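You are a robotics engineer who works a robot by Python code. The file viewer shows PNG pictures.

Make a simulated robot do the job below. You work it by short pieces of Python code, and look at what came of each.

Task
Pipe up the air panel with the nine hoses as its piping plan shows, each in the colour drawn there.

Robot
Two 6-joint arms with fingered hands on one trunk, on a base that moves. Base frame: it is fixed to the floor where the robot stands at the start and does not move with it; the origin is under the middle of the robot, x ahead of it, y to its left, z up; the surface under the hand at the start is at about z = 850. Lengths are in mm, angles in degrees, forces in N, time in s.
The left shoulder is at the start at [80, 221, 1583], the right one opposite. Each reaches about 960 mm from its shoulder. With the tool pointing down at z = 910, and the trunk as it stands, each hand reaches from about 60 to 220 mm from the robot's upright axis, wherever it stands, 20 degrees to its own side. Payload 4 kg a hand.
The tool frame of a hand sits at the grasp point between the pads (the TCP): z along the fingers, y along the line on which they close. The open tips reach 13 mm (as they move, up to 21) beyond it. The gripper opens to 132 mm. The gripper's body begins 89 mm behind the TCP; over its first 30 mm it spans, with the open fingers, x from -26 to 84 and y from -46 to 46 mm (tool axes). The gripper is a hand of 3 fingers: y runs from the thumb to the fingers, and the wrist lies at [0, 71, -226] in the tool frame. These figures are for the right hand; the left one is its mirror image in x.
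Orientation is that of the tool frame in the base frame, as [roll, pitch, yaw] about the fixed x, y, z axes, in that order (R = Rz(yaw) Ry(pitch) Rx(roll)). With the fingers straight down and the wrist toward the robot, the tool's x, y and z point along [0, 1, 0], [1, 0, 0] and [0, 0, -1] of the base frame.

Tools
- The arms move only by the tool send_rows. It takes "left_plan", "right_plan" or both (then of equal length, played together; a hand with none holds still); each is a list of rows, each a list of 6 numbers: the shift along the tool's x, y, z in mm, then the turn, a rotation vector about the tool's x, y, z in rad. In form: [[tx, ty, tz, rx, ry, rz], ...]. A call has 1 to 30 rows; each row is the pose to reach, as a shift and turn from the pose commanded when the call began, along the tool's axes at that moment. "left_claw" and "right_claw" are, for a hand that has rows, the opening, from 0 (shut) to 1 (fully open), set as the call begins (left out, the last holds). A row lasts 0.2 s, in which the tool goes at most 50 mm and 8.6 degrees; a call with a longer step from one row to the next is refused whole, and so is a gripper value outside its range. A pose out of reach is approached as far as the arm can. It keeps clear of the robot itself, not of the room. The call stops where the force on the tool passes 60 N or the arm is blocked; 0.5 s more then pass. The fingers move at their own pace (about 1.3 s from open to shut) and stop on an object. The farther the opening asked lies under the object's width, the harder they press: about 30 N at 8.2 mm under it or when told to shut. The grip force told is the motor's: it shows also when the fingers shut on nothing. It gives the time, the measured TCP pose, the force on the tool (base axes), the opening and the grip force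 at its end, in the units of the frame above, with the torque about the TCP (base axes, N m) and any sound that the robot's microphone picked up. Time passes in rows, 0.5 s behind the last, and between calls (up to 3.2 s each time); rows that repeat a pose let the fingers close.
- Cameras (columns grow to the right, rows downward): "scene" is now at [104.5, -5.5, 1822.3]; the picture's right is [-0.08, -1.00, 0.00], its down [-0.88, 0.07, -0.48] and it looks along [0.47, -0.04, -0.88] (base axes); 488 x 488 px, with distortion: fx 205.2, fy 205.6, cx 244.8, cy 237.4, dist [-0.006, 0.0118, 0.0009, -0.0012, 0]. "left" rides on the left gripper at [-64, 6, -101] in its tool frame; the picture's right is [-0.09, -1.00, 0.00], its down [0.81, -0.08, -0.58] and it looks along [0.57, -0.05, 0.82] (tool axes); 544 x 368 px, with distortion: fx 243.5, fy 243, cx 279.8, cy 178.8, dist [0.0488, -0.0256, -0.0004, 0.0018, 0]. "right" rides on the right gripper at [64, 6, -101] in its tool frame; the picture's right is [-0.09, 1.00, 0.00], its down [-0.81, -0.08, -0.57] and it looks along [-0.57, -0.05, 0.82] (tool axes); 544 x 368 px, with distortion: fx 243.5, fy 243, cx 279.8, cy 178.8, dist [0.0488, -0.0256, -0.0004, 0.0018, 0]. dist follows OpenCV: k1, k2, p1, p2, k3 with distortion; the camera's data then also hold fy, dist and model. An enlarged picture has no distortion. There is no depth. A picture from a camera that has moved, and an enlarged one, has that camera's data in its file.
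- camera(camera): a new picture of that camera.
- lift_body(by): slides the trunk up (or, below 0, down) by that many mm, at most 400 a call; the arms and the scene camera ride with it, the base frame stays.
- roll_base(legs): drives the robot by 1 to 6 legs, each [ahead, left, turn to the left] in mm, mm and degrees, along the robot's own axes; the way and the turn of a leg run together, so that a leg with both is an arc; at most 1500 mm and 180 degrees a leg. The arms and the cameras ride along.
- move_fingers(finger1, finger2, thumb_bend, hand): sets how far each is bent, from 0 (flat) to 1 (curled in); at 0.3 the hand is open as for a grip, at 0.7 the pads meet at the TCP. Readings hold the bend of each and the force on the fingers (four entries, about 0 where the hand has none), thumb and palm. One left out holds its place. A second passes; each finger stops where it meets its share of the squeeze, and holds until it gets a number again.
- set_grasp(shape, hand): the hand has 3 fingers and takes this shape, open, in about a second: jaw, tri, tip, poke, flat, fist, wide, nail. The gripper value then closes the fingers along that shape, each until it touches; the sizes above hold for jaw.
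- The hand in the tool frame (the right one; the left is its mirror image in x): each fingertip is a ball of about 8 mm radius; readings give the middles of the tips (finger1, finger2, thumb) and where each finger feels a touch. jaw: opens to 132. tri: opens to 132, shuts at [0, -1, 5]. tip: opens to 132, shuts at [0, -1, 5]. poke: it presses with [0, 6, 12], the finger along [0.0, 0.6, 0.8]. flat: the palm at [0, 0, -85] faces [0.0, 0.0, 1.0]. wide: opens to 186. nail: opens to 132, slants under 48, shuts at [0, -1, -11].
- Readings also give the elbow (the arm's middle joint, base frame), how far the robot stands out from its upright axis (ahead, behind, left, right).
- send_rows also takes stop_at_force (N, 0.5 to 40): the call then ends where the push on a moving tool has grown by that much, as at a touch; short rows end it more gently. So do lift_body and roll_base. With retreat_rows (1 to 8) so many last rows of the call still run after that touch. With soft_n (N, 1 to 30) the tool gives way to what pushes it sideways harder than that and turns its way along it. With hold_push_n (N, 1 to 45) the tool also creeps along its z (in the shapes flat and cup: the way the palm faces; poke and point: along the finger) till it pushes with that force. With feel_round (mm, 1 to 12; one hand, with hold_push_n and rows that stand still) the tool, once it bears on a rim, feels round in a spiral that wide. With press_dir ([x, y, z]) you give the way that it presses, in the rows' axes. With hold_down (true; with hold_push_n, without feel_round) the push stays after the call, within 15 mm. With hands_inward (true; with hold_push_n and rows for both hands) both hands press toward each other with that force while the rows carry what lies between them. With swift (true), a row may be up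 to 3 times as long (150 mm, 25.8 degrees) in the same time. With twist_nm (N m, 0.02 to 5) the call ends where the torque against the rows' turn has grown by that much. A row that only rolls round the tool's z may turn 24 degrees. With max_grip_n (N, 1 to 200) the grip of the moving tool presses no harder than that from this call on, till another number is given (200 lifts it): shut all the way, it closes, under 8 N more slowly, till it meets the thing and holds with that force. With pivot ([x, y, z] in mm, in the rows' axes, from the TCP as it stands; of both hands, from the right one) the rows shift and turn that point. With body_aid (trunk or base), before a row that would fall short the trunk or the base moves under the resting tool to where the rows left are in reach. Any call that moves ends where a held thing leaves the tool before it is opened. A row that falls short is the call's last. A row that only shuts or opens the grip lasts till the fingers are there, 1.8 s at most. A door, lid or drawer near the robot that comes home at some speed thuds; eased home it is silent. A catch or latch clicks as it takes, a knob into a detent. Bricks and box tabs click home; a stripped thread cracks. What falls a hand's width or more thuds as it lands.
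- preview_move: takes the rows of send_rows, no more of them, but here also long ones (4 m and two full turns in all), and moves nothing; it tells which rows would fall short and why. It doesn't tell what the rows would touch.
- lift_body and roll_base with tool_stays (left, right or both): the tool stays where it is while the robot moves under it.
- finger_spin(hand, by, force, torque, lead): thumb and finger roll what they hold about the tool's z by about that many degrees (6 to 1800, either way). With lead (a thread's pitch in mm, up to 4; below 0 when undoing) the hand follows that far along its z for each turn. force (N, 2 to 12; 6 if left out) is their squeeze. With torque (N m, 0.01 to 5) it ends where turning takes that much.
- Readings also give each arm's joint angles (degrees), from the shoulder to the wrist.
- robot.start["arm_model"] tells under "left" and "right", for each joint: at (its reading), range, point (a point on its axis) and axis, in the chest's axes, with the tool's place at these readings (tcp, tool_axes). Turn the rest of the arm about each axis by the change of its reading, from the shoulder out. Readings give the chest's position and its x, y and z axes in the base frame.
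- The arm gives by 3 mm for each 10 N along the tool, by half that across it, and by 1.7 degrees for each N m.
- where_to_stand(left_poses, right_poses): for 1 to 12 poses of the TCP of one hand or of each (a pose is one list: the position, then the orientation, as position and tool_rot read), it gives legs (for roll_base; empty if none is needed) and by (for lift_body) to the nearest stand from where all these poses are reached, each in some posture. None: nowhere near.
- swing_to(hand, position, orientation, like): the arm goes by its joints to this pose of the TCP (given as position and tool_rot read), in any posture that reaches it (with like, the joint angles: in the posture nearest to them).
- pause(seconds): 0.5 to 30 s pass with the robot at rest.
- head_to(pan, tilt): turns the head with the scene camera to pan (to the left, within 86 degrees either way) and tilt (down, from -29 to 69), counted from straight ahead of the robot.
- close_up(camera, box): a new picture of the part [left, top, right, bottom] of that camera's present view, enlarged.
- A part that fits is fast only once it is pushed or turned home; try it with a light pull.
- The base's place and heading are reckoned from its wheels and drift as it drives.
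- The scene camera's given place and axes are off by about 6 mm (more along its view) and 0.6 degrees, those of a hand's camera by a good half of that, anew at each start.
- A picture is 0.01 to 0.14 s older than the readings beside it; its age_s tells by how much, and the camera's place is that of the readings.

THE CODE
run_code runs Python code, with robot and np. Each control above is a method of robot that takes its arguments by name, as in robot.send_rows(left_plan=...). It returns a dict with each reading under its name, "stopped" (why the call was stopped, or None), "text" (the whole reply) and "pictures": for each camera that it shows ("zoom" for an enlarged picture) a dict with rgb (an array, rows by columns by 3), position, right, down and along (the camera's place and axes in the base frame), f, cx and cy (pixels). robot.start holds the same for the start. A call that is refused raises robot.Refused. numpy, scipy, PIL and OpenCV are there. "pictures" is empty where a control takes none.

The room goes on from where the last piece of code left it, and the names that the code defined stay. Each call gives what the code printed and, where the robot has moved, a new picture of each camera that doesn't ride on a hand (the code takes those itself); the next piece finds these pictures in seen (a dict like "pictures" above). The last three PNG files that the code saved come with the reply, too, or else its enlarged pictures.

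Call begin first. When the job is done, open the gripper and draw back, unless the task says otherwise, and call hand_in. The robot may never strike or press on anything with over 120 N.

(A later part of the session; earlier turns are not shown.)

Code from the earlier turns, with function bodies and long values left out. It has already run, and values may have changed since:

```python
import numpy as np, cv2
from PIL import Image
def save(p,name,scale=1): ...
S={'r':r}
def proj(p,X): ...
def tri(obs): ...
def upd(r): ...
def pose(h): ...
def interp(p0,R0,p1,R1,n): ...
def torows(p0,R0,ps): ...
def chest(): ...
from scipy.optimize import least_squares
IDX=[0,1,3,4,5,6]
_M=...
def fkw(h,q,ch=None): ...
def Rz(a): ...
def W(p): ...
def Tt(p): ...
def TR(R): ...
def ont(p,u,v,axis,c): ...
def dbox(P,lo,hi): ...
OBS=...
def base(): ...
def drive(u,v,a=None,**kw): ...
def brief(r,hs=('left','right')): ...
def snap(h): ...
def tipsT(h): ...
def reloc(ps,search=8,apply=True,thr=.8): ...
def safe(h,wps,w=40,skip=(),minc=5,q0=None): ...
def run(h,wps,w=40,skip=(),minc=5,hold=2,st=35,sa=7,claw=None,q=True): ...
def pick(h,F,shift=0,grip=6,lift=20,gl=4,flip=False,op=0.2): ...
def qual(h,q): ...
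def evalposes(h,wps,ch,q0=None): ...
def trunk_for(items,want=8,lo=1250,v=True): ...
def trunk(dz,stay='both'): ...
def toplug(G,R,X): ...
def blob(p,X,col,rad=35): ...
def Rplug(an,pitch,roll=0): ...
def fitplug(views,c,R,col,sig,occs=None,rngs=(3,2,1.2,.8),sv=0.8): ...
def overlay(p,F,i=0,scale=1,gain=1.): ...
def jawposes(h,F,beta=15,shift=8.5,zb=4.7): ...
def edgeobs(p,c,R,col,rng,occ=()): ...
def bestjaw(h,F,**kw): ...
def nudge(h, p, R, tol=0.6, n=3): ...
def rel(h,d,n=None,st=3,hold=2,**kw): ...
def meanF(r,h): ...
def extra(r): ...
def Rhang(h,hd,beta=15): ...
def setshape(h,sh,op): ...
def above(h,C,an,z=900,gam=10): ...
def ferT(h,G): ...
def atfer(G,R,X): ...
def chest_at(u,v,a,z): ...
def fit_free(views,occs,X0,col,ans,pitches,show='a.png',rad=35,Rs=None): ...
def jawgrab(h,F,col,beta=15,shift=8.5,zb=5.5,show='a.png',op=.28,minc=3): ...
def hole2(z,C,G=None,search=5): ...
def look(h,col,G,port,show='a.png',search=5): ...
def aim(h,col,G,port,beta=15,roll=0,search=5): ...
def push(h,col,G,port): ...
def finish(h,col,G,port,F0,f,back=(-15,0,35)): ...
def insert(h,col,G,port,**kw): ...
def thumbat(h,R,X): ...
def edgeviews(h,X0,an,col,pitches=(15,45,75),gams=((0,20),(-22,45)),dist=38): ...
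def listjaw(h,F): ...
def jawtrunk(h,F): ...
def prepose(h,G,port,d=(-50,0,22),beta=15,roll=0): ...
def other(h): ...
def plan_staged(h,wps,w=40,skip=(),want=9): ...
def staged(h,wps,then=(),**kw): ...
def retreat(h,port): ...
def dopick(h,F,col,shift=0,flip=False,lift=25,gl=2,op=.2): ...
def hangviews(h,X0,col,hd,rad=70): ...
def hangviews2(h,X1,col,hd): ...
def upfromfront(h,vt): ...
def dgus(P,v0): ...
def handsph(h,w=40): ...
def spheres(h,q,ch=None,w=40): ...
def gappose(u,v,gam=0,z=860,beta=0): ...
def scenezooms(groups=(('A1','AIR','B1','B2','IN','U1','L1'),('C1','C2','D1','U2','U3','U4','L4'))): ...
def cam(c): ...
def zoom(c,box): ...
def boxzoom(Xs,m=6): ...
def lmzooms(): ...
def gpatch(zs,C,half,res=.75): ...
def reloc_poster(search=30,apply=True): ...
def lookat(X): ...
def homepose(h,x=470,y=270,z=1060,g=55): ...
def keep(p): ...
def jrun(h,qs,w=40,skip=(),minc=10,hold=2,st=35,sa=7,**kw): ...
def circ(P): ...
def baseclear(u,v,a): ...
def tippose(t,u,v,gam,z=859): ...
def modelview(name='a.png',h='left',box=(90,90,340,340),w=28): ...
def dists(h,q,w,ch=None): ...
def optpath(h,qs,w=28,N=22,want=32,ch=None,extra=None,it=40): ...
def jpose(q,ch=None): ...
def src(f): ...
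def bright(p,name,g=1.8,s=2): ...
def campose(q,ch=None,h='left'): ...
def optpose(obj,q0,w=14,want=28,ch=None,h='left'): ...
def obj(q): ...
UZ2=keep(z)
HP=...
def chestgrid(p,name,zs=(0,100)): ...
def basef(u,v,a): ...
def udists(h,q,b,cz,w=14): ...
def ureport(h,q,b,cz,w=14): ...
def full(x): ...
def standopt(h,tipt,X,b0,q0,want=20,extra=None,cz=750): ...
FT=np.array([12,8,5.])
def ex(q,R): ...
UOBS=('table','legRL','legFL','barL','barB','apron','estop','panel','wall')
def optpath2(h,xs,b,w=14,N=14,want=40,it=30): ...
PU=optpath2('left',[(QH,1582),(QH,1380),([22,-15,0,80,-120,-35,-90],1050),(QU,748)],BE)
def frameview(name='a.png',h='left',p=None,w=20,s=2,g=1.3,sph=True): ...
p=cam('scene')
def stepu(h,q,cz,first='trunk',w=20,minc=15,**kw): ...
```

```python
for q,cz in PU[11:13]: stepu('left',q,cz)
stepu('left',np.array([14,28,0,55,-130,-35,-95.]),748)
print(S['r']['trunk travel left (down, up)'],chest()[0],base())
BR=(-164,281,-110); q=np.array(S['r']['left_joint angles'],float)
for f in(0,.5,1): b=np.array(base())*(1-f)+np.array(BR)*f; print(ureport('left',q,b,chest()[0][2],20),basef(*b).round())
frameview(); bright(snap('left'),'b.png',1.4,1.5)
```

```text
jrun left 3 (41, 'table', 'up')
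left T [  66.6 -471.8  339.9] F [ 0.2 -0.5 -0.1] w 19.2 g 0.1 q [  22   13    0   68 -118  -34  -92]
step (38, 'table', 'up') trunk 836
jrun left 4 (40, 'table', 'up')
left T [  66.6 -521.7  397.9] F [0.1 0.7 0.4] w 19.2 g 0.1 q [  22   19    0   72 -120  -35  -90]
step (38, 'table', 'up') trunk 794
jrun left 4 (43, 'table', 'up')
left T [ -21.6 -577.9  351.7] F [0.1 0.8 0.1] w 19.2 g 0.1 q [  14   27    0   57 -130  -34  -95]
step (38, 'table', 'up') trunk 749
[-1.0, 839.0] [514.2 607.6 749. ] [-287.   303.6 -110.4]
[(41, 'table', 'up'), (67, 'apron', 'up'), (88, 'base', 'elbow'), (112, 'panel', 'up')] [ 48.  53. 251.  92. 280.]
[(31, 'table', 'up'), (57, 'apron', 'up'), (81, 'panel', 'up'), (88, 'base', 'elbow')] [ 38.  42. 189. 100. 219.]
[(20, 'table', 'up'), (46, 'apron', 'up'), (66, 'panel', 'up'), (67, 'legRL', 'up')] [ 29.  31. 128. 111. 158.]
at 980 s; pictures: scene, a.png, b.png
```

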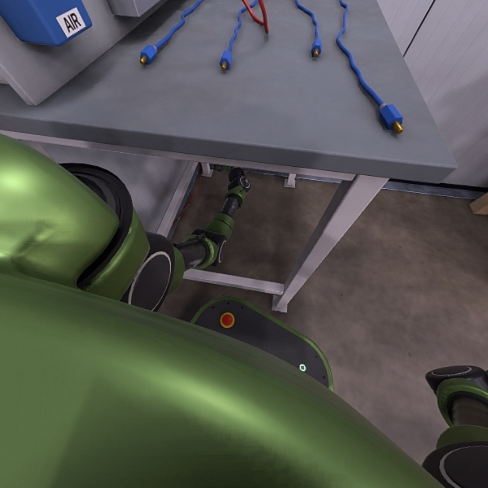

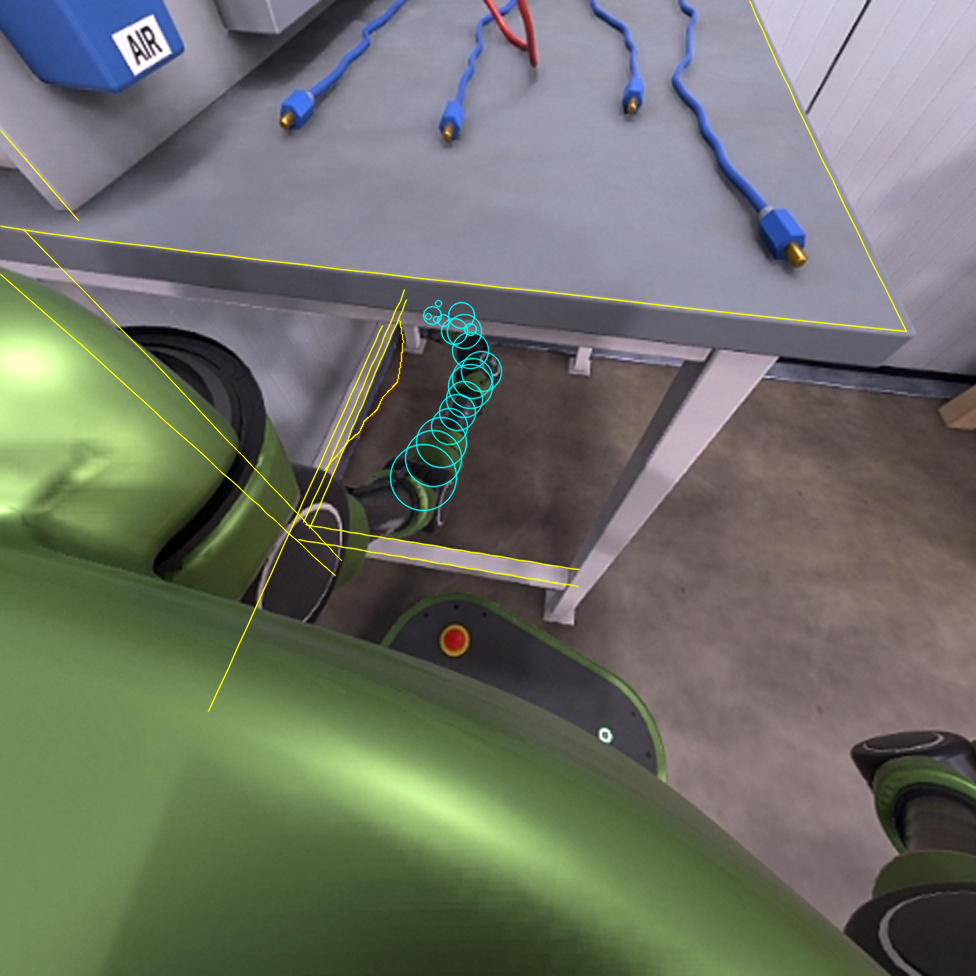

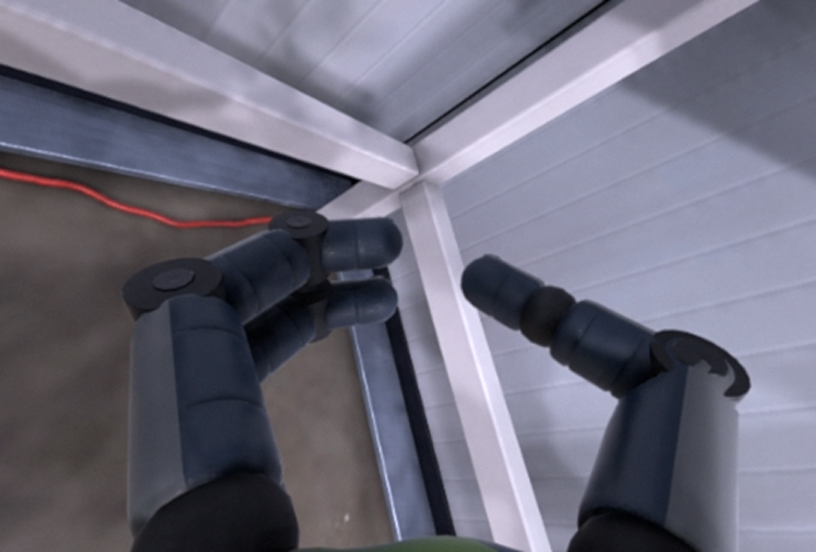

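```python
drive(-215,290); drive(-168,283); print(base()); setshape('left','jaw',.05)
upd(robot.head_to(pan=42,tilt=55)); upd(robot.pause(seconds=.5)); frameview()
```

```text
base [-215.1  291.9 -110.3] None [779.0, 290.0, 560.0, 712.0]
base [-163.6  280.  -110.4] None [779.0, 290.0, 560.0, 712.0]
[-163.6  280.  -110.4]
at 988 s; pictures: scene, a.png
```

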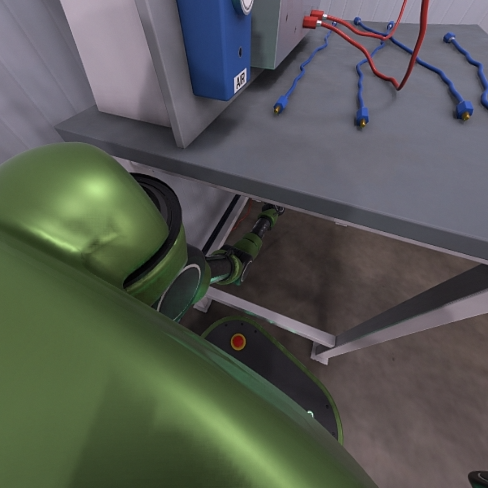

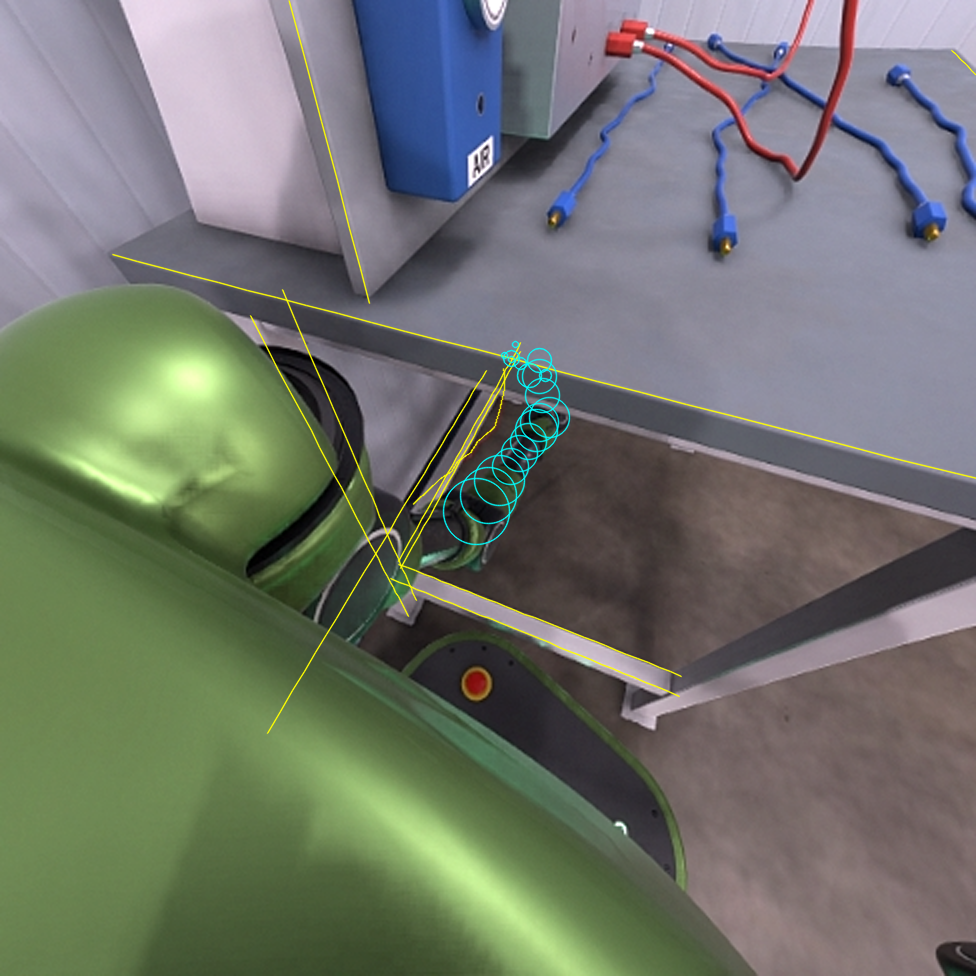

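```python
def curq(h='left'): return np.array(S['r'][h+'_joint angles'],float)
def upose(X,q0,tipt=FT,want=22,extra=ex,h='left',w=8,j4=14,v=True):
    rng=_M[h]['rng'][IDX]; b=base(); cz=chest()[0][2]; ch=chest_at(*b,cz)
    def f(x):
        q=full(x); D,P,nm=udists(h,q,b,cz,w); D[0,0]+=30; D[8,15:30]+=14; p_,R_,_=fkw(h,q,ch); t=Tt(p_+R_@tipt)
        return np.r_[(t-X)*5,np.sqrt((np.maximum(want-D,0)**2).sum(1)+1e-6)*2,np.maximum(6-np.minimum(x-rng[:,0],rng[:,1]-x),0)*6,max(0,18-abs(x[4]))*1,max(0,j4-x[2])*5,extra(q,TR(R_)) if extra else [],(x-np.array(q0)[IDX])*.05]
    s=least_squares(f,np.array(q0,float)[IDX],max_nfev=150); q=full(s.x); p_,R_,_=fkw(h,q,ch)
    if v: print('q',np.round(q),'tip',np.round(Tt(p_+R_@tipt)),'z',TR(R_)[:,2].round(2).tolist(),'y',TR(R_)[:,1].round(2).tolist(),ureport(h,q,b,cz,w)[:4])
    return q
def pathrep(qs,w=8,h='left'):
    b=base(); cz=chest()[0][2]
    for qa,qb in zip(qs,qs[1:]): print(sorted({x for f in np.linspace(0,1,10) for x in ureport(h,qa+(qb-qa)*f,b,cz,w) if x[1]!='table'})[:2])
qk=upose([254,-365,9],[29,25,0,17,-138,-27,-102]); qk2=upose([254,-365,26],qk); qk3=upose([205,-365,32],qk2); qk4=upose([130,-365,50],qk3); qk5=upose([70,-400,120],qk4)
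pathrep([curq(),qk5,qk4,qk3,qk2,qk])
print(chest()[0]-chest_at(*base(),chest()[0][2])[0], fkw('left',curq())[0]-pose('left')[0])
```

```text
q [  30.   27.    0.   14. -135.  -29.  -99.] tip [ 252. -364.   11.] z [0.81, -0.17, -0.56] y [0.22, 0.97, 0.02] [(10, 'barB', 'fore'), (11, 'wall', 'tip'), (17, 'legRL', 'elbow'), (18, 'table', 'up')]
q [  29.   27.    0.   14. -129.  -33. -104.] tip [ 254. -365.   26.] z [0.85, -0.15, -0.5] y [0.18, 0.98, 0.02] [(10, 'wall', 'tip'), (18, 'table', 'up'), (19, 'barB', 'fore'), (23, 'legRL', 'elbow')]
q [  21.   25.    0.   15. -130.  -40. -106.] tip [ 205. -365.   32.] z [0.88, -0.23, -0.41] y [0.26, 0.96, 0.02] [(18, 'table', 'up'), (25, 'barB', 'cam'), (44, 'apron', 'up'), (47, 'floor', 'cam')]
q [  10.   22.    0.   16. -132.  -49. -109.] tip [ 130. -365.   50.] z [0.88, -0.39, -0.26] y [0.41, 0.91, 0.02] [(18, 'table', 'up'), (38, 'base', 'fore'), (44, 'apron', 'up'), (47, 'floor', 'cam')]
q [   3.   22.    0.   18. -137.  -57. -117.] tip [  70. -400.  120.] z [0.85, -0.53, -0.0] y [0.53, 0.85, 0.02] [(18, 'table', 'up'), (43, 'base', 'fore'), (44, 'apron', 'up'), (53, 'barL', 'fore')]
[(35, 'barB', 'tip'), (39, 'barB', 'tip')]
[(38, 'base', 'fore'), (39, 'base', 'fore')]
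[(25, 'barB', 'cam'), (27, 'barB', 'cam')]
[(10, 'wall', 'tip'), (16, 'wall', 'tip')]
[(10, 'barB', 'fore'), (10, 'wall', 'tip')]
[-3.  3.  0.] [2.  3.4 4.2]
at 988 s; pictures: none, as the robot has not moved
```

```python
r=jrun('left',[qk5,qk4],w=8,minc=10,stop_at_force=5,keepoff=False)
p=snap('left'); frameview('b.png',p=p,sph=False,g=1.5); frameview('a.png'); print(tipsT('left'))
```

```text
jrun left 13 (21, 'table', 'up')
left T [ 124.2 -366.2   63.4] F [-0.  -0.5 -1.4] w 6.9 g 0.0 q [  11   15    0   28 -128  -44 -115]
  stopped: None ['left_mean force: [0.29, 0.16, 0.0]', 'right_mean force: [-0.26, 0.47, 0.1]']
[[ 135.7 -360.3   74.4]
 [ 130.4 -356.6   50.4]
 [ 123.2 -378.4   61.9]]
at 1005 s; pictures: scene, b.png, a.png
```

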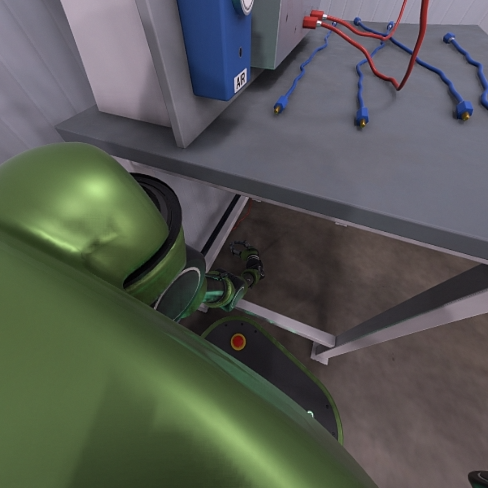

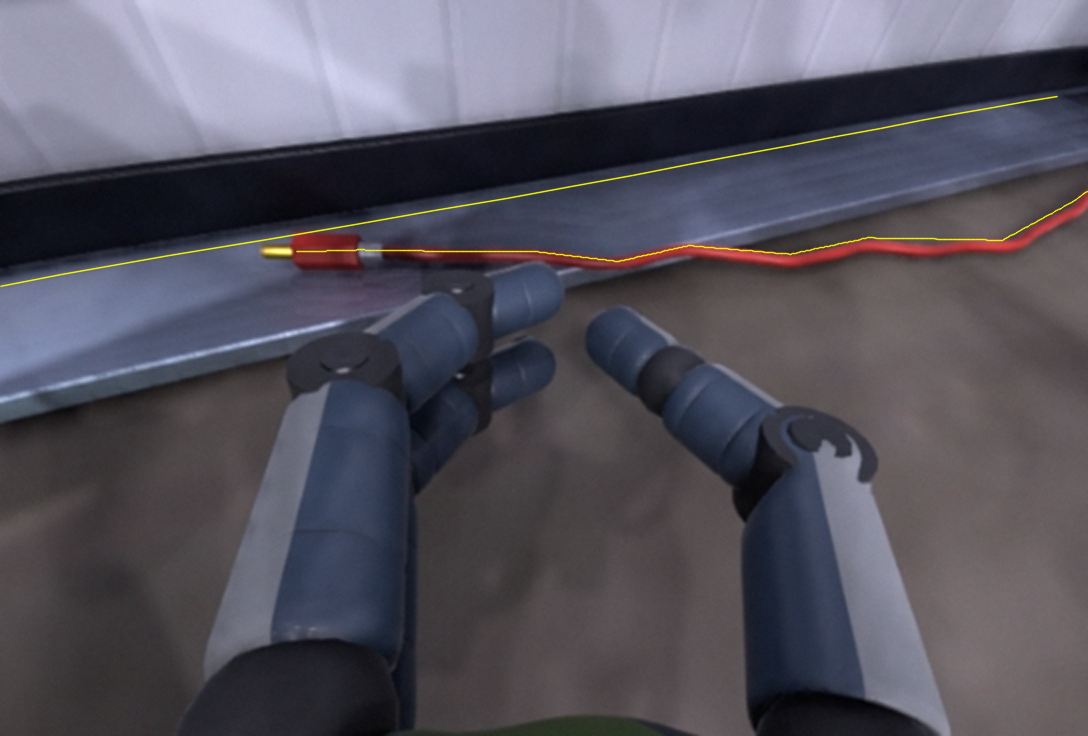

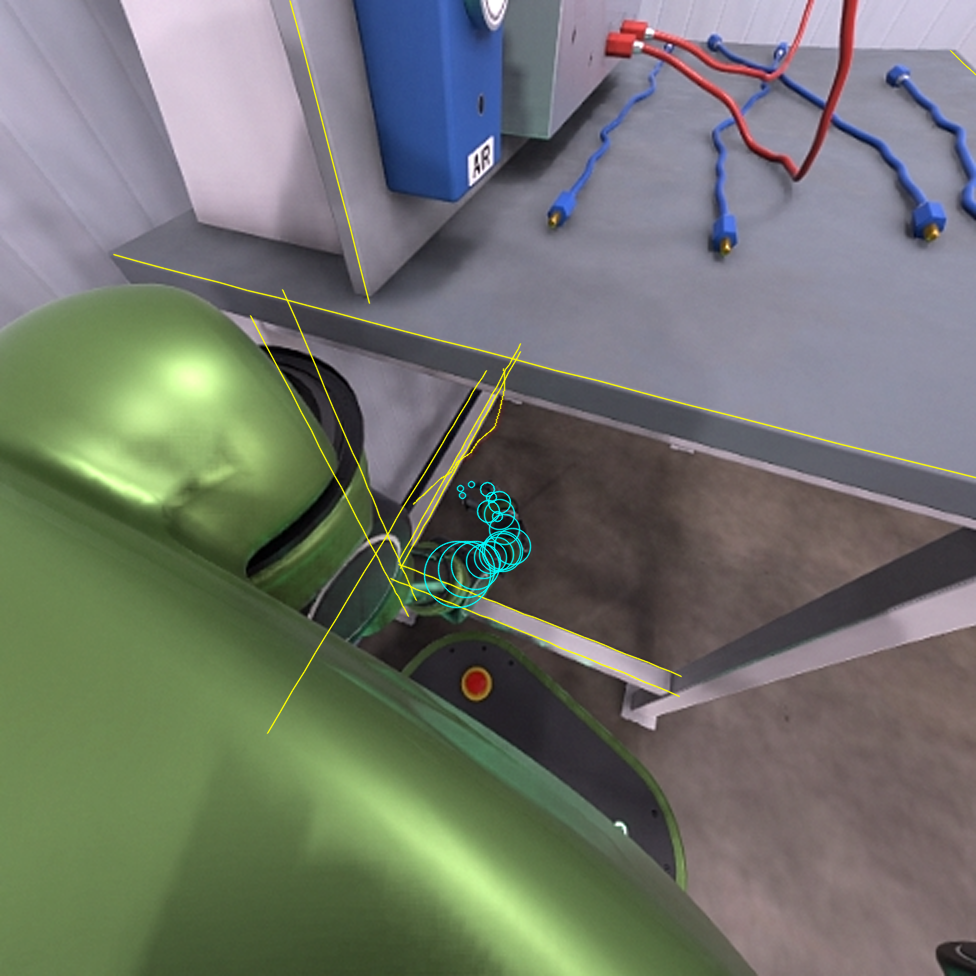

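```python
print(ureport('left',curq(),base(),chest()[0][2],8), Tt(S['r']['left_elbow']), Tt(fkw('left',curq())[2][2]))
pk=keep(p)
for (a,b),(c_,d_) in[((838,538),(263,253)),((801,514),(328,251)),((777,496),(371,251)),((608,381),(690,252))]:
    X,e=tri([(UZ2,a/2,b/2),(pk,c_/2,d_/2)]); print(X,e,'on z',ont(p,c_/2,d_/2,2,13))
print('strip bottom edge',[ont(p,a/2,b/2,2,0) for a,b in[(20,416),(300,345),(900,193)]])
ue=ont(p,150,345/2,2,0)[0]; print('strip top edge',[ont(p,a/2,b/2,0,ue) for a,b in[(20,398),(300,330),(900,186)]])
print('wall foot',[ont(p,a/2,b/2,2,7) for a,b in[(20,270),(500,188),(900,115)]])
```

```text
[(9, 'base', 'fore'), (18, 'table', 'up'), (27, 'barL', 'fore'), (44, 'apron', 'up')] [ -9.7  -5.4 398.7] [ -9.1  -1.2 398.5]
[ 253.  -282.8   18.6] [1.47, 1.47] on z [ 258.6 -280.9   13. ]
[ 244.8 -308.2   19.9] [1.66, 1.66] on z [ 251.6 -306.9   13. ]
[ 238.  -325.1   20.7] [1.53, 1.53] on z [ 245.9 -324.5   13. ]
[ 220.6 -489.4   -9.2] [1.03, 1.03] on z [ 197.5 -466.5   13. ]
strip bottom edge [array([ 209. , -195.8,    0. ]), array([ 211. , -287.4,    0. ]), array([ 216.6, -636.7,    0. ])]
strip top edge [array([ 211. , -199.5,    6.5]), array([ 211. , -290. ,    8.2]), array([ 211. , -621.5,   10.9])]
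wall foot [array([ 286.1, -186.2,    7. ]), array([ 287.4, -400. ,    7. ]), array([ 288.6, -708.5,    7. ])]
at 1005 s; pictures: none, as the robot has not moved
```

```python
def upose(X,q0,tipt=FT,want=22,extra=ex,h='left',w=8,j4=14,v=True):
    rng=_M[h]['rng'][IDX]; b=base(); cz=chest()[0][2]; c,C=chest(); ch=(c+pose(h)[0]-fkw(h,curq(h))[0],C)
    def f(x):
        q=full(x); D,P,nm=udists(h,q,b,cz,w); D[0,0]+=30; D[8,15:30]+=14; p_,R_,_=fkw(h,q,ch); t=Tt(p_+R_@tipt)
        return np.r_[(t-X)*5,np.sqrt((np.maximum(want-D,0)**2).sum(1)+1e-6)*2,np.maximum(6-np.minimum(x-rng[:,0],rng[:,1]-x),0)*6,max(0,18-abs(x[4]))*1,max(0,j4-x[2])*5,extra(q,TR(R_)) if extra else [],(x-np.array(q0)[IDX])*.05]
    s=least_squares(f,np.array(q0,float)[IDX],max_nfev=150); q=full(s.x); p_,R_,_=fkw(h,q,ch)
    if v: print('q',np.round(q),'tip',np.round(Tt(p_+R_@tipt)),'z',TR(R_)[:,2].round(2).tolist(),'y',TR(R_)[:,1].round(2).tolist(),ureport(h,q,b,cz,w)[:4])
    return q
FT=np.array(S['r']['left_fingertips'][1]); print(FT)
q3=upose([195,-368,40],qk3); q2=upose([243,-368,36],qk2); q1=upose([243,-368,18],qk)
pathrep([curq(),q3,q2,q1])
r=jrun('left',[q3],w=8,minc=10,stop_at_force=4,st=15); print(ureport('left',curq(),base(),chest()[0][2],8))
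q2=upose([243,-368,36],q2); r=jrun('left',[q2],w=8,minc=-15,stop_at_force=4,st=10); print(ureport('left',curq(),base(),chest()[0][2],8),tipsT('left'))
p=snap('left'); frameview('b.png',p=p,sph=False,g=1.5); frameview('a.png',sph=False)
```

```text
[12.3 11.1  5.1]
q [  20.   23.    0.   16. -135.  -42. -106.] tip [ 195. -368.   40.] z [0.89, -0.3, -0.33] y [0.32, 0.95, 0.02] [(18, 'table', 'up'), (21, 'barB', 'cam'), (44, 'apron', 'up'), (49, 'floor', 'cam')]
q [  28.   24.    0.   17. -141.  -37. -102.] tip [ 243. -368.   36.] z [0.89, -0.27, -0.38] y [0.3, 0.96, 0.02] [(18, 'table', 'up'), (20, 'wall', 'tip'), (21, 'barB', 'cam'), (27, 'legRL', 'elbow')]
q [  28.   27.    0.   14. -131.  -32. -103.] tip [ 243. -368.   18.] z [0.84, -0.16, -0.52] y [0.2, 0.98, 0.02] [(17, 'wall', 'tip'), (18, 'table', 'up'), (21, 'barB', 'fore'), (24, 'legRL', 'elbow')]
[(9, 'base', 'fore'), (15, 'base', 'fore')]
[(20, 'barB', 'cam'), (20, 'wall', 'tip')]
[(17, 'wall', 'tip'), (18, 'wall', 'tip')]
jrun left 5 (21, 'table', 'up')
left T [ 189.6 -376.9   53. ] F [ 0.6  0.2 -0.7] w 6.9 g 0.1 q [  20   24    0   15 -136  -43 -105]
  stopped: None ['left_mean force: [-0.14, -0.15, 0.03]', 'right_mean force: [-0.09, -0.08, 0.06]']
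[(19, 'table', 'up'), (23, 'barB', 'cam'), (44, 'apron', 'up'), (48, 'floor', 'cam')]
q [  28.   24.    0.   17. -141.  -37. -102.] tip [ 243. -368.   36.] z [0.89, -0.27, -0.38] y [0.29, 0.96, 0.02] [(19, 'table', 'up'), (20, 'wall', 'tip'), (23, 'barB', 'cam'), (27, 'legRL', 'elbow')]
jrun left 6 (2, 'wall', 'tip')
left T [ 189.6 -376.9   53. ] F [-0.2 -0.6  0.7] w 6.9 g 0.1 q [  20   24    0   15 -136  -43 -105]
  stopped: None ['left hand out of reach, approached as far as the arm can: row 1 (row 1: the arm is stretched; short by 10.0 mm and 1.0 degrees)']
Traceback (most recent call last):
  File "code155", line 13, in <module>
    q2=upose([243,-368,36],q2); r=jrun('left',[q2],w=8,minc=-15,stop_at_force=4,st=10); print(ureport('left',curq(),base(),chest()[0][2],8),tipsT('left'))
                                  ~~~~^^^^^^^^^^^^^^^^^^^^^^^^^^^^^^^^^^^^^^^^^^^^^^^^
  File "code112", line 15, in jrun
    if r['stopped'] or 'out of reach' in r['text']: brief(r,(h,)); raise RuntimeError('stopped')
                                                                   ^^^^^^^^^^^^^^^^^^^^^^^^^^^^^
RuntimeError: stopped
at 1009 s; pictures: scene
```

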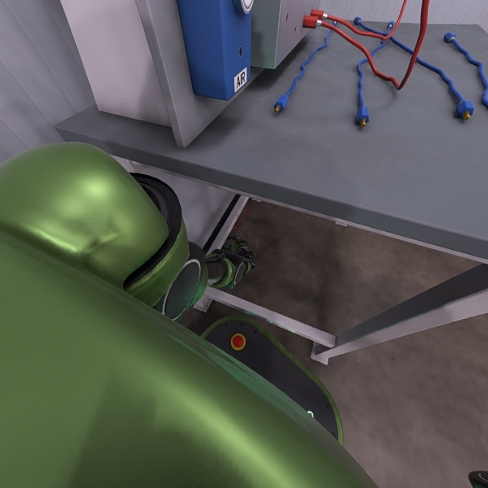

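```python
def tp_of(q,h='left'):
    p_,R_,_=fkw(h,q); return p_+pose(h)[0]-fkw(h,curq(h))[0],R_
def pv(wps,h='left'):
    t=robot.preview_move(**{h+'_plan':torows(*pose(h),wps)})['text']; print(t.split('\n')[0][:300])
q3=upose([195,-362,40],curq(),j4=27); q2=upose([243,-362,36],q3,j4=27); q1=upose([243,-362,18],q2,j4=27)
pathrep([curq(),q3,q2,q1])
pv([tp_of(q) for q in(q3,q2,q1)])
```

```text
q [  21.   17.    0.   27. -136.  -38. -108.] tip [ 195. -362.   40.] z [0.88, -0.34, -0.32] y [0.37, 0.93, 0.02] [(19, 'table', 'up'), (24, 'barB', 'cam'), (32, 'base', 'fore'), (35, 'barL', 'fore')]
q [  28.   19.    0.   27. -136.  -32. -108.] tip [ 243. -362.   36.] z [0.88, -0.26, -0.39] y [0.29, 0.96, 0.02] [(19, 'table', 'up'), (19, 'wall', 'tip'), (22, 'barB', 'cam'), (30, 'legRL', 'elbow')]
q [  29.   21.    0.   27. -126.  -27. -111.] tip [ 243. -362.   18.] z [0.83, -0.19, -0.52] y [0.23, 0.97, 0.02] [(17, 'wall', 'tip'), (19, 'table', 'up'), (20, 'barB', 'fore'), (26, 'legRL', 'elbow')]
[(23, 'barB', 'cam'), (24, 'barB', 'cam')]
[(19, 'wall', 'tip'), (21, 'barB', 'cam')]
[(17, 'wall', 'tip'), (18, 'wall', 'tip')]
every row is in reach
at 1009 s; pictures: scene
```

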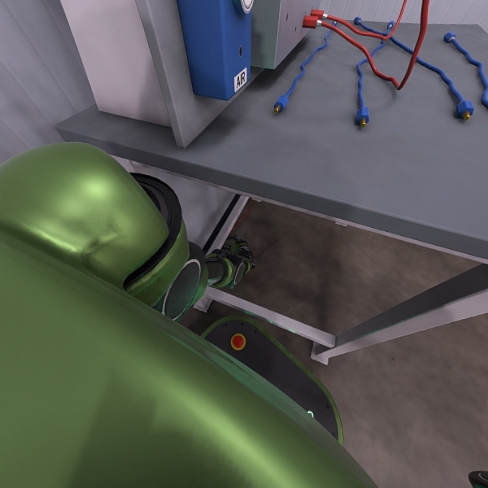

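```python
OBS['wall']=lambda P:285-P[:,0]
def udists(h,q,b,cz,w=14):
    ch=chest_at(*b,cz); C,r,nm=spheres(h,q,ch,w); P=Tt(C); D=[OBS[k](P)-r for k in UOBS]
    L=(P-[b[0],b[1],0])@Rz(b[2]); D.append(dbox(L,[-210,-148,-1],[145,148,220])-80-r)
    fl=P[:,2]-r; fl[15:30]+=25; D.append(fl)
    return np.array(D),P,nm
r=jrun('left',[q3],w=8,minc=10,stop_at_force=4,st=10); print(tipsT('left')[1])
q2=upose([243,-362,36],q2,j4=27); r=jrun('left',[q2],w=8,minc=10,stop_at_force=4,st=10); print(ureport('left',curq(),base(),chest()[0][2],8),tipsT('left'))
p=snap('left'); frameview('b.png',p=p,sph=False,g=1.5); frameview('a.png',sph=False)
```

```text
jrun left 2 (22, 'table', 'up')
left T [ 192.  -367.8   55. ] F [ 1.3 -0.4 -0.3] w 6.9 g 0.1 q [  21   16    0   29 -135  -37 -109]
  stopped: None ['left_mean force: [-0.2, -0.23, 0.27]', 'right_mean force: [-0.18, 0.02, 0.11]']
[ 196.9 -357.4   42. ]
q [  28.   19.    0.   27. -135.  -31. -107.] tip [ 243. -362.   36.] z [0.88, -0.26, -0.41] y [0.29, 0.96, 0.02] [(19, 'table', 'up'), (20, 'wall', 'tip'), (22, 'barB', 'cam'), (30, 'legRL', 'elbow')]
jrun left 5 (21, 'table', 'up')
left T [ 240.7 -372.1   46.5] F [0.1 0.  0.3] w 6.9 g 0.1 q [  28   19    0   26 -138  -32 -105]
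  stopped: None ['left_mean force: [0.01, 0.0, -0.12]', 'right_mean force: [-0.11, -0.22, -0.94]']
[(19, 'table', 'up'), (19, 'wall', 'tip'), (23, 'barB', 'cam'), (29, 'legRL', 'elbow')] [[ 252.8 -365.2   56.2]
 [ 243.8 -361.3   33.4]
 [ 241.  -384.3   44.5]]
at 1013 s; pictures: scene, b.png, a.png
```

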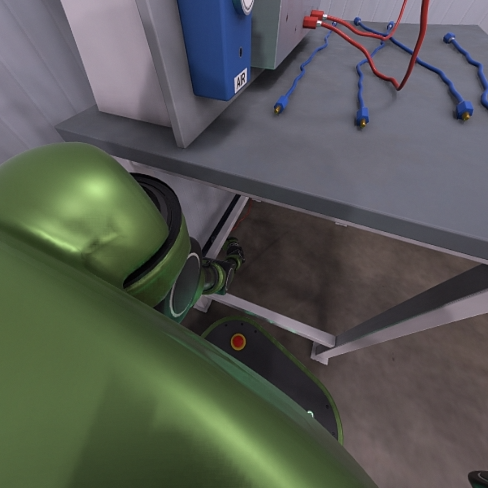

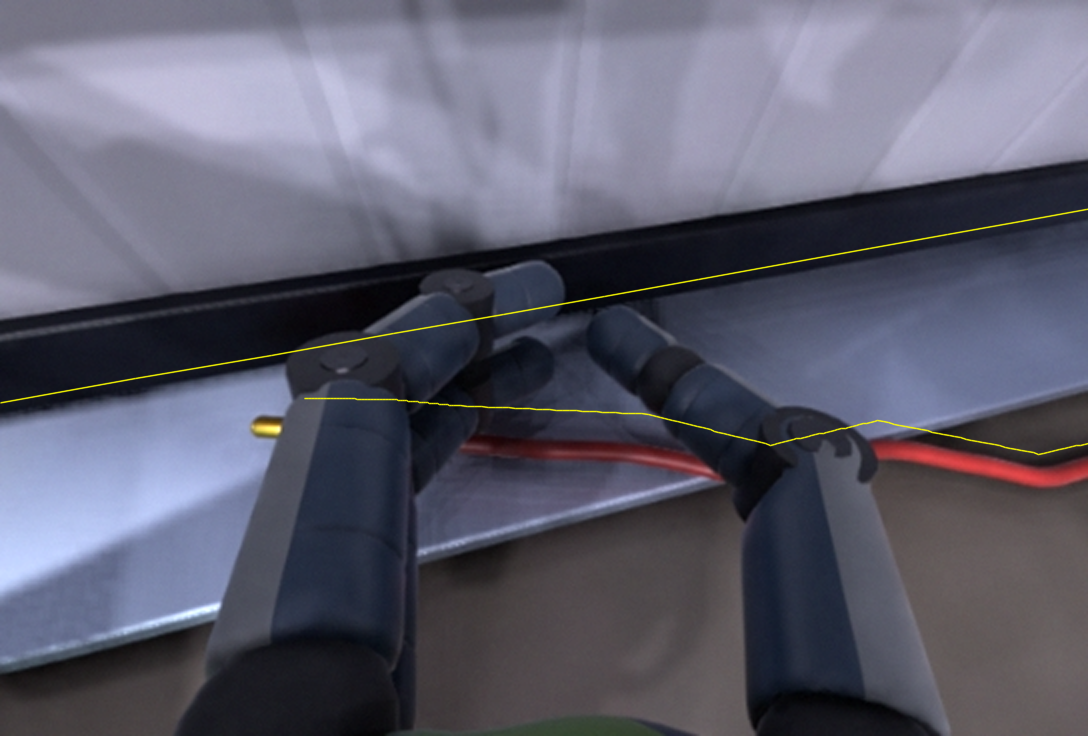

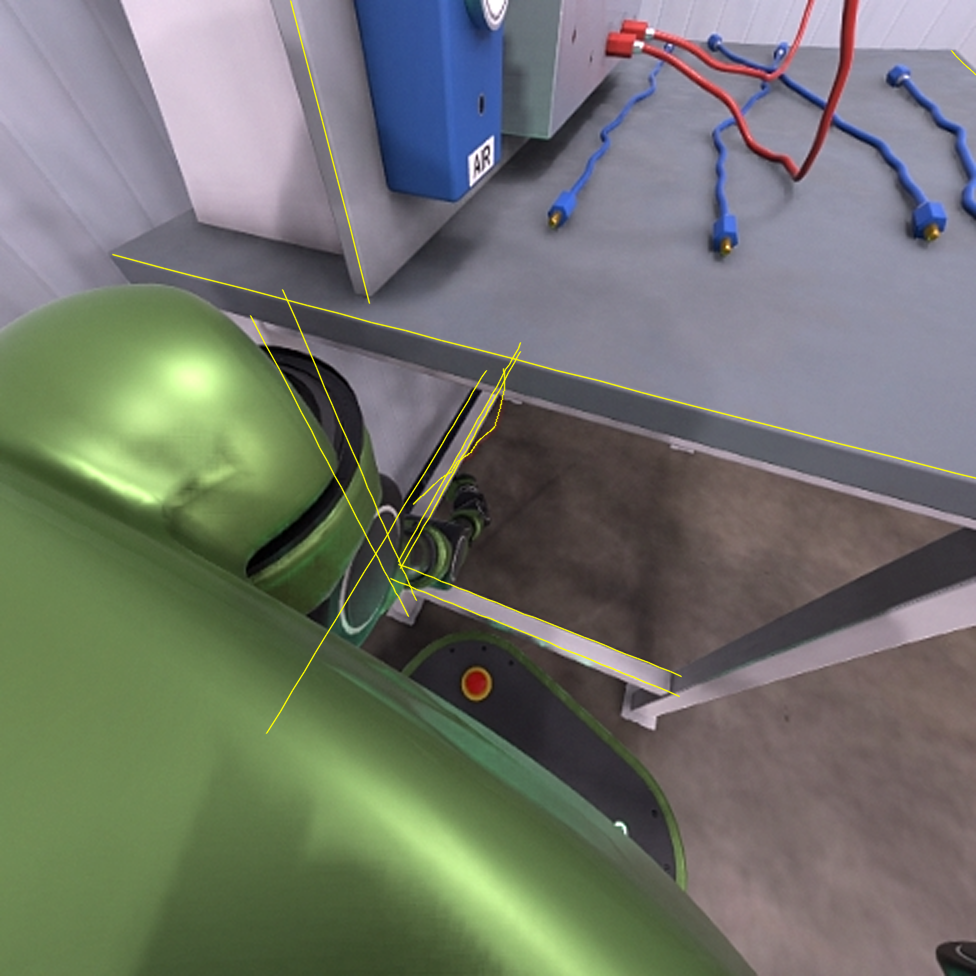

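```python
print([ont(p,a/2,b/2,2,13) for a,b in[(262,427),(480,444),(540,448),(620,453),(710,472),(900,452),(1050,477)]])
q1=upose([243,-368,21],curq(),j4=25); pv([tp_of(q1)])
r=jrun('left',[q1],w=8,minc=10,stop_at_force=3,st=3,sa=1.5); print(tipsT('left')[1],r['left_finger forces'])
bright(snap('left'),'b.png',1.5,1.5)
```

```text
[array([ 253.2, -283. ,   13. ]), array([ 232.4, -343.8,   13. ]), array([ 226.8, -361. ,   13. ]), array([ 219.5, -384.3,   13. ]), array([ 207.4, -408.8,   13. ]), array([ 199.1, -469.9,   13. ]), array([ 180.7, -511.4,   13. ])]
q [  29.   22.    0.   25. -124.  -28. -111.] tip [ 243. -368.   21.] z [0.84, -0.17, -0.52] y [0.21, 0.98, 0.02] [(17, 'wall', 'tip'), (19, 'table', 'up'), (20, 'barB', 'fore'), (26, 'legRL', 'elbow')]
every row is in reach
jrun left 7 (19, 'wall', 'tip')
left T [ 243.6 -376.3   35.6] F [-0.6  0.4  0.6] w 6.9 g 0.1 q [  29   22    0   26 -123  -27 -112]
  stopped: None ['left_mean force: [0.57, 0.23, -0.33]', 'right_mean force: [-0.24, -0.12, 0.22]']
[ 244.  -364.8   22.7] [0.1, 0.0, 0.0, 0.0, 0.0, 0.1]
at 1015 s; pictures: scene, b.png
```

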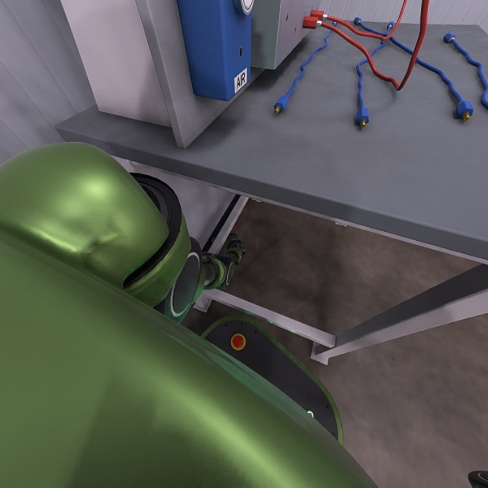

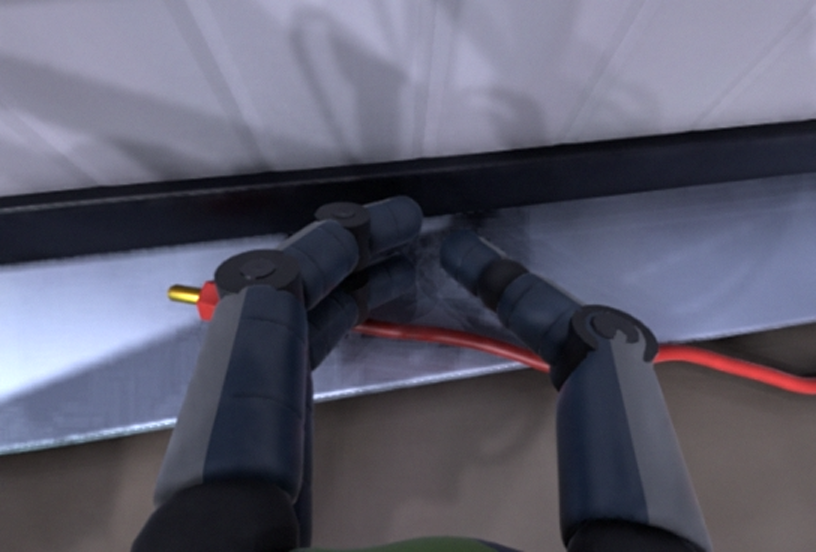

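```python
q1=upose([241,-366,12],curq(),j4=25); pv([tp_of(q1)])
tp,tR=pose('left'); p1,R1=tp_of(q1)
r=upd(robot.send_rows(left_plan=torows(tp,tR,interp(tp,tR,p1,R1,10)),stop_at_force=2)); print(r['stopped'],tipsT('left')[1],r['left_finger forces'],r['left_ft_force'],np.round(curq()))
bright(snap('left'),'b.png',1.5,1.5)
```

```text
q [  30.   22.    0.   24. -130.  -26. -106.] tip [ 240. -365.   13.] z [0.82, -0.2, -0.54] y [0.26, 0.97, 0.02] [(16, 'barB', 'fore'), (19, 'table', 'up'), (19, 'wall', 'tip'), (24, 'legRL', 'elbow')]
every row is in reach
stopped in row 5 (left hand): the force on the tool changed by as much as was asked; the commanded pose now lies on the row's line, as far along as the tool got [ 243.3 -363.1   19.9] [0.1, 0.1, 0.0, 0.0, 0.0, 0.0] [-0.2, 1.2, -0.3] [  29.   22.    0.   26. -124.  -27. -111.]
at 1017 s; pictures: scene, b.png
```

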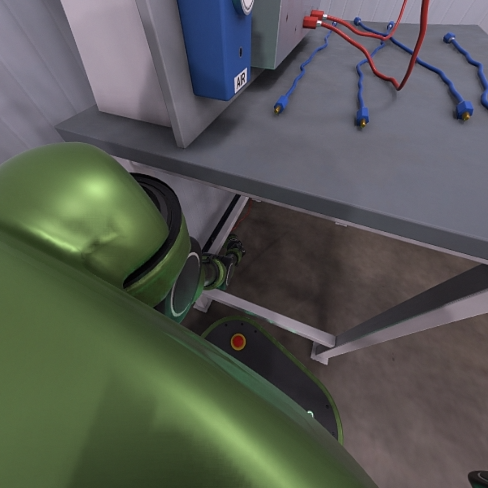

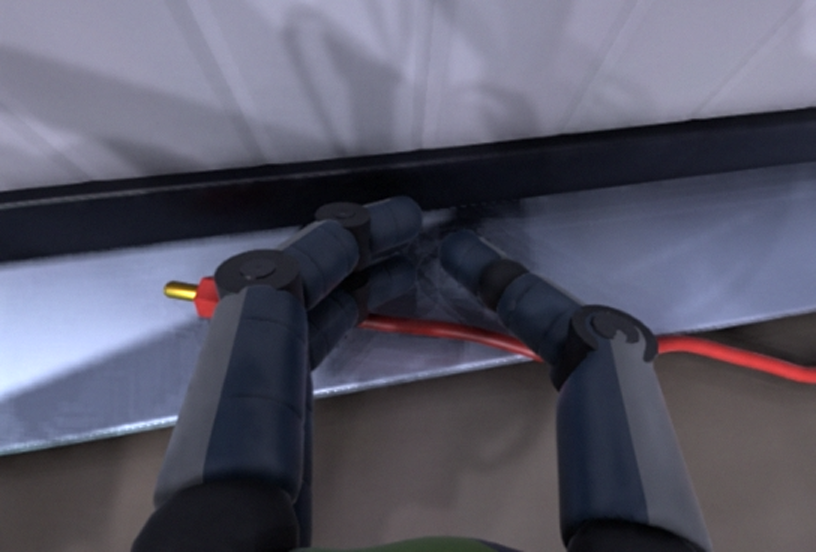

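```python
def rake(Xs,st=4,f=5,j4=27,**kw):
    qs=[curq()]
    for X in Xs: qs.append(upose(np.array(X,float),qs[-1],j4=j4,v=False,**kw))
    pathrep(qs); r=jrun('left',qs[1:],w=8,minc=8,stop_at_force=f,st=st,sa=2); print(tipsT('left')[1],r['left_finger forces']); return r
rake([[228,-366,19.5],[212,-368,19.5],[200,-370,18]])
bright(snap('left'),'b.png',1.5,1.5)
```

```text
[(18, 'wall', 'tip'), (19, 'barB', 'fore')]
[(29, 'barB', 'cam'), (32, 'legRL', 'elbow')]
[(29, 'barB', 'cam'), (30, 'barB', 'cam')]
jrun left 13 (21, 'table', 'up')
left T [ 201.6 -379.2   32.3] F [0.3 1.5 3.5] w 6.9 g 0.0 q [  24   19    0   28 -124  -28 -112]
  stopped: stopped in row 14 (left hand): the force on the tool changed by as much as was asked; the commanded pose now lies on the row's line, as far along as the tool got ['left_touch: [-, [16.2, 9.0, 14.2], -]', "stopped in row 14 (left hand): the force on the tool changed by as much as was asked; the commanded pose now lies on the row's line, as far along as the tool got"]
Traceback (most recent call last):
  File "code160", line 5, in <module>
    rake([[228,-366,19.5],[212,-368,19.5],[200,-370,18]])
    ~~~~^^^^^^^^^^^^^^^^^^^^^^^^^^^^^^^^^^^^^^^^^^^^^^^^^
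  File "code160", line 4, in rake
    pathrep(qs); r=jrun('left',qs[1:],w=8,minc=8,stop_at_force=f,st=st,sa=2); print(tipsT('left')[1],r['left_finger forces']); return r
                   ~~~~^^^^^^^^^^^^^^^^^^^^^^^^^^^^^^^^^^^^^^^^^^^^^^^^^^^^^
  File "code112", line 15, in jrun
    if r['stopped'] or 'out of reach' in r['text']: brief(r,(h,)); raise RuntimeError('stopped')
                                                                   ^^^^^^^^^^^^^^^^^^^^^^^^^^^^^
RuntimeError: stopped
at 1020 s; pictures: scene
```

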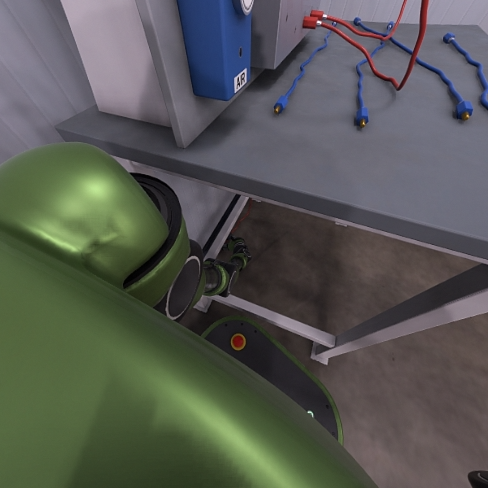

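```python
print(tipsT('left'),S['r']['left_finger forces']); p=snap('left'); bright(p,'b.png',1.6,2)
```

```text
[[ 214.7 -372.6   40.9]
 [ 203.3 -369.1   20.4]
 [ 201.7 -391.2   29.8]] [0.0, 2.8, 0.1, 0.0, 0.0, 0.1]
at 1020 s; pictures: b.png
```

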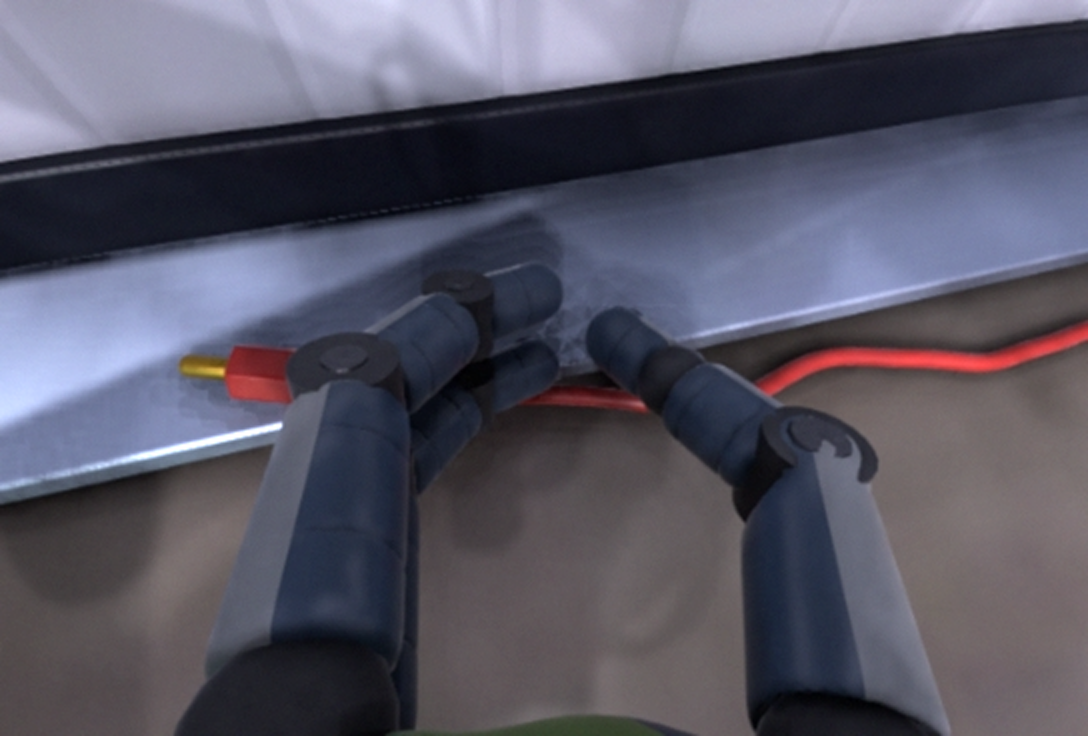

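```python
rake([[196,-370,20],[193,-370,14]],st=2,f=7)
bright(snap('left'),'a.png',1.6,1.5)
rake([[185,-370,11.5],[160,-370,11]],st=3,f=6)
bright(snap('left'),'b.png',1.6,1.5)
```

```text
[(30, 'barB', 'cam'), (38, 'floor', 'tip')]
[(30, 'barB', 'cam'), (31, 'barB', 'cam')]
jrun left 8 (21, 'table', 'up')
left T [ 195.6 -378.6   27.9] F [-0.4  1.2  1.3] w 6.7 g 0.0 q [  24   19    0   28 -124  -27 -112]
  stopped: None ['left_mean force: [-0.53, 0.41, 0.66]', 'left_touch: [-, [10.0, 10.3, 15.4], -]', 'right_mean force: [0.13, 0.05, 0.31]']
[ 197.6 -366.8   15.9] [0.0, 0.5, 0.0, 0.0, 0.0, 0.1]
[(30, 'floor', 'tip'), (31, 'floor', 'tip')]
[(29, 'floor', 'tip'), (30, 'floor', 'tip')]
jrun left 13 (21, 'table', 'up')
left T [ 158.8 -377.7   23.8] F [2.  1.5 3.7] w 7.2 g 0.1 q [  19   18    0   29 -125  -29 -111]
  stopped: stopped in row 15 (left hand): the force on the tool changed by as much as was asked; the commanded pose now lies on the row's line, as far along as the tool got ['left_mean force: [4.01, 0.01, 5.03]', 'right_mean force: [0.27, -0.01, 0.03]', "stopped in row 15 (left hand): the force on the tool changed by as much as was asked; the commanded pose now lies on the row's line, as far along as the tool got"]
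Traceback (most recent call last):
  File "code162", line 3, in <module>
    rake([[185,-370,11.5],[160,-370,11]],st=3,f=6)
    ~~~~^^^^^^^^^^^^^^^^^^^^^^^^^^^^^^^^^^^^^^^^^^
  File "code160", line 4, in rake
    pathrep(qs); r=jrun('left',qs[1:],w=8,minc=8,stop_at_force=f,st=st,sa=2); print(tipsT('left')[1],r['left_finger forces']); return r
                   ~~~~^^^^^^^^^^^^^^^^^^^^^^^^^^^^^^^^^^^^^^^^^^^^^^^^^^^^^
  File "code112", line 15, in jrun
    if r['stopped'] or 'out of reach' in r['text']: brief(r,(h,)); raise RuntimeError('stopped')
                                                                   ^^^^^^^^^^^^^^^^^^^^^^^^^^^^^
RuntimeError: stopped
at 1026 s; pictures: scene, a.png
```

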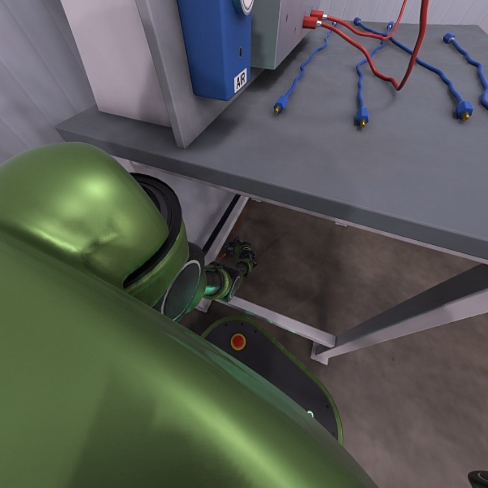

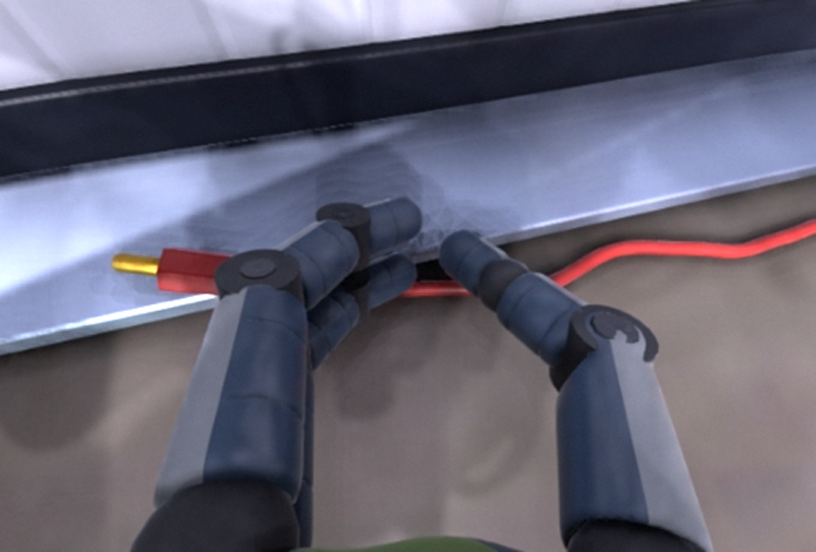

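```python
print(tipsT('left'),S['r']['left_finger forces'],S['r'].get('left_touch')); p=snap('left'); bright(p,'b.png',1.6,2)
```

```text
[[ 172.4 -372.    32.3]
 [ 160.8 -366.1   11.2]
 [ 158.1 -389.7   21.3]] [0.0, 0.1, 0.1, 0.0, 0.0, 0.0] None
at 1026 s; pictures: b.png
```

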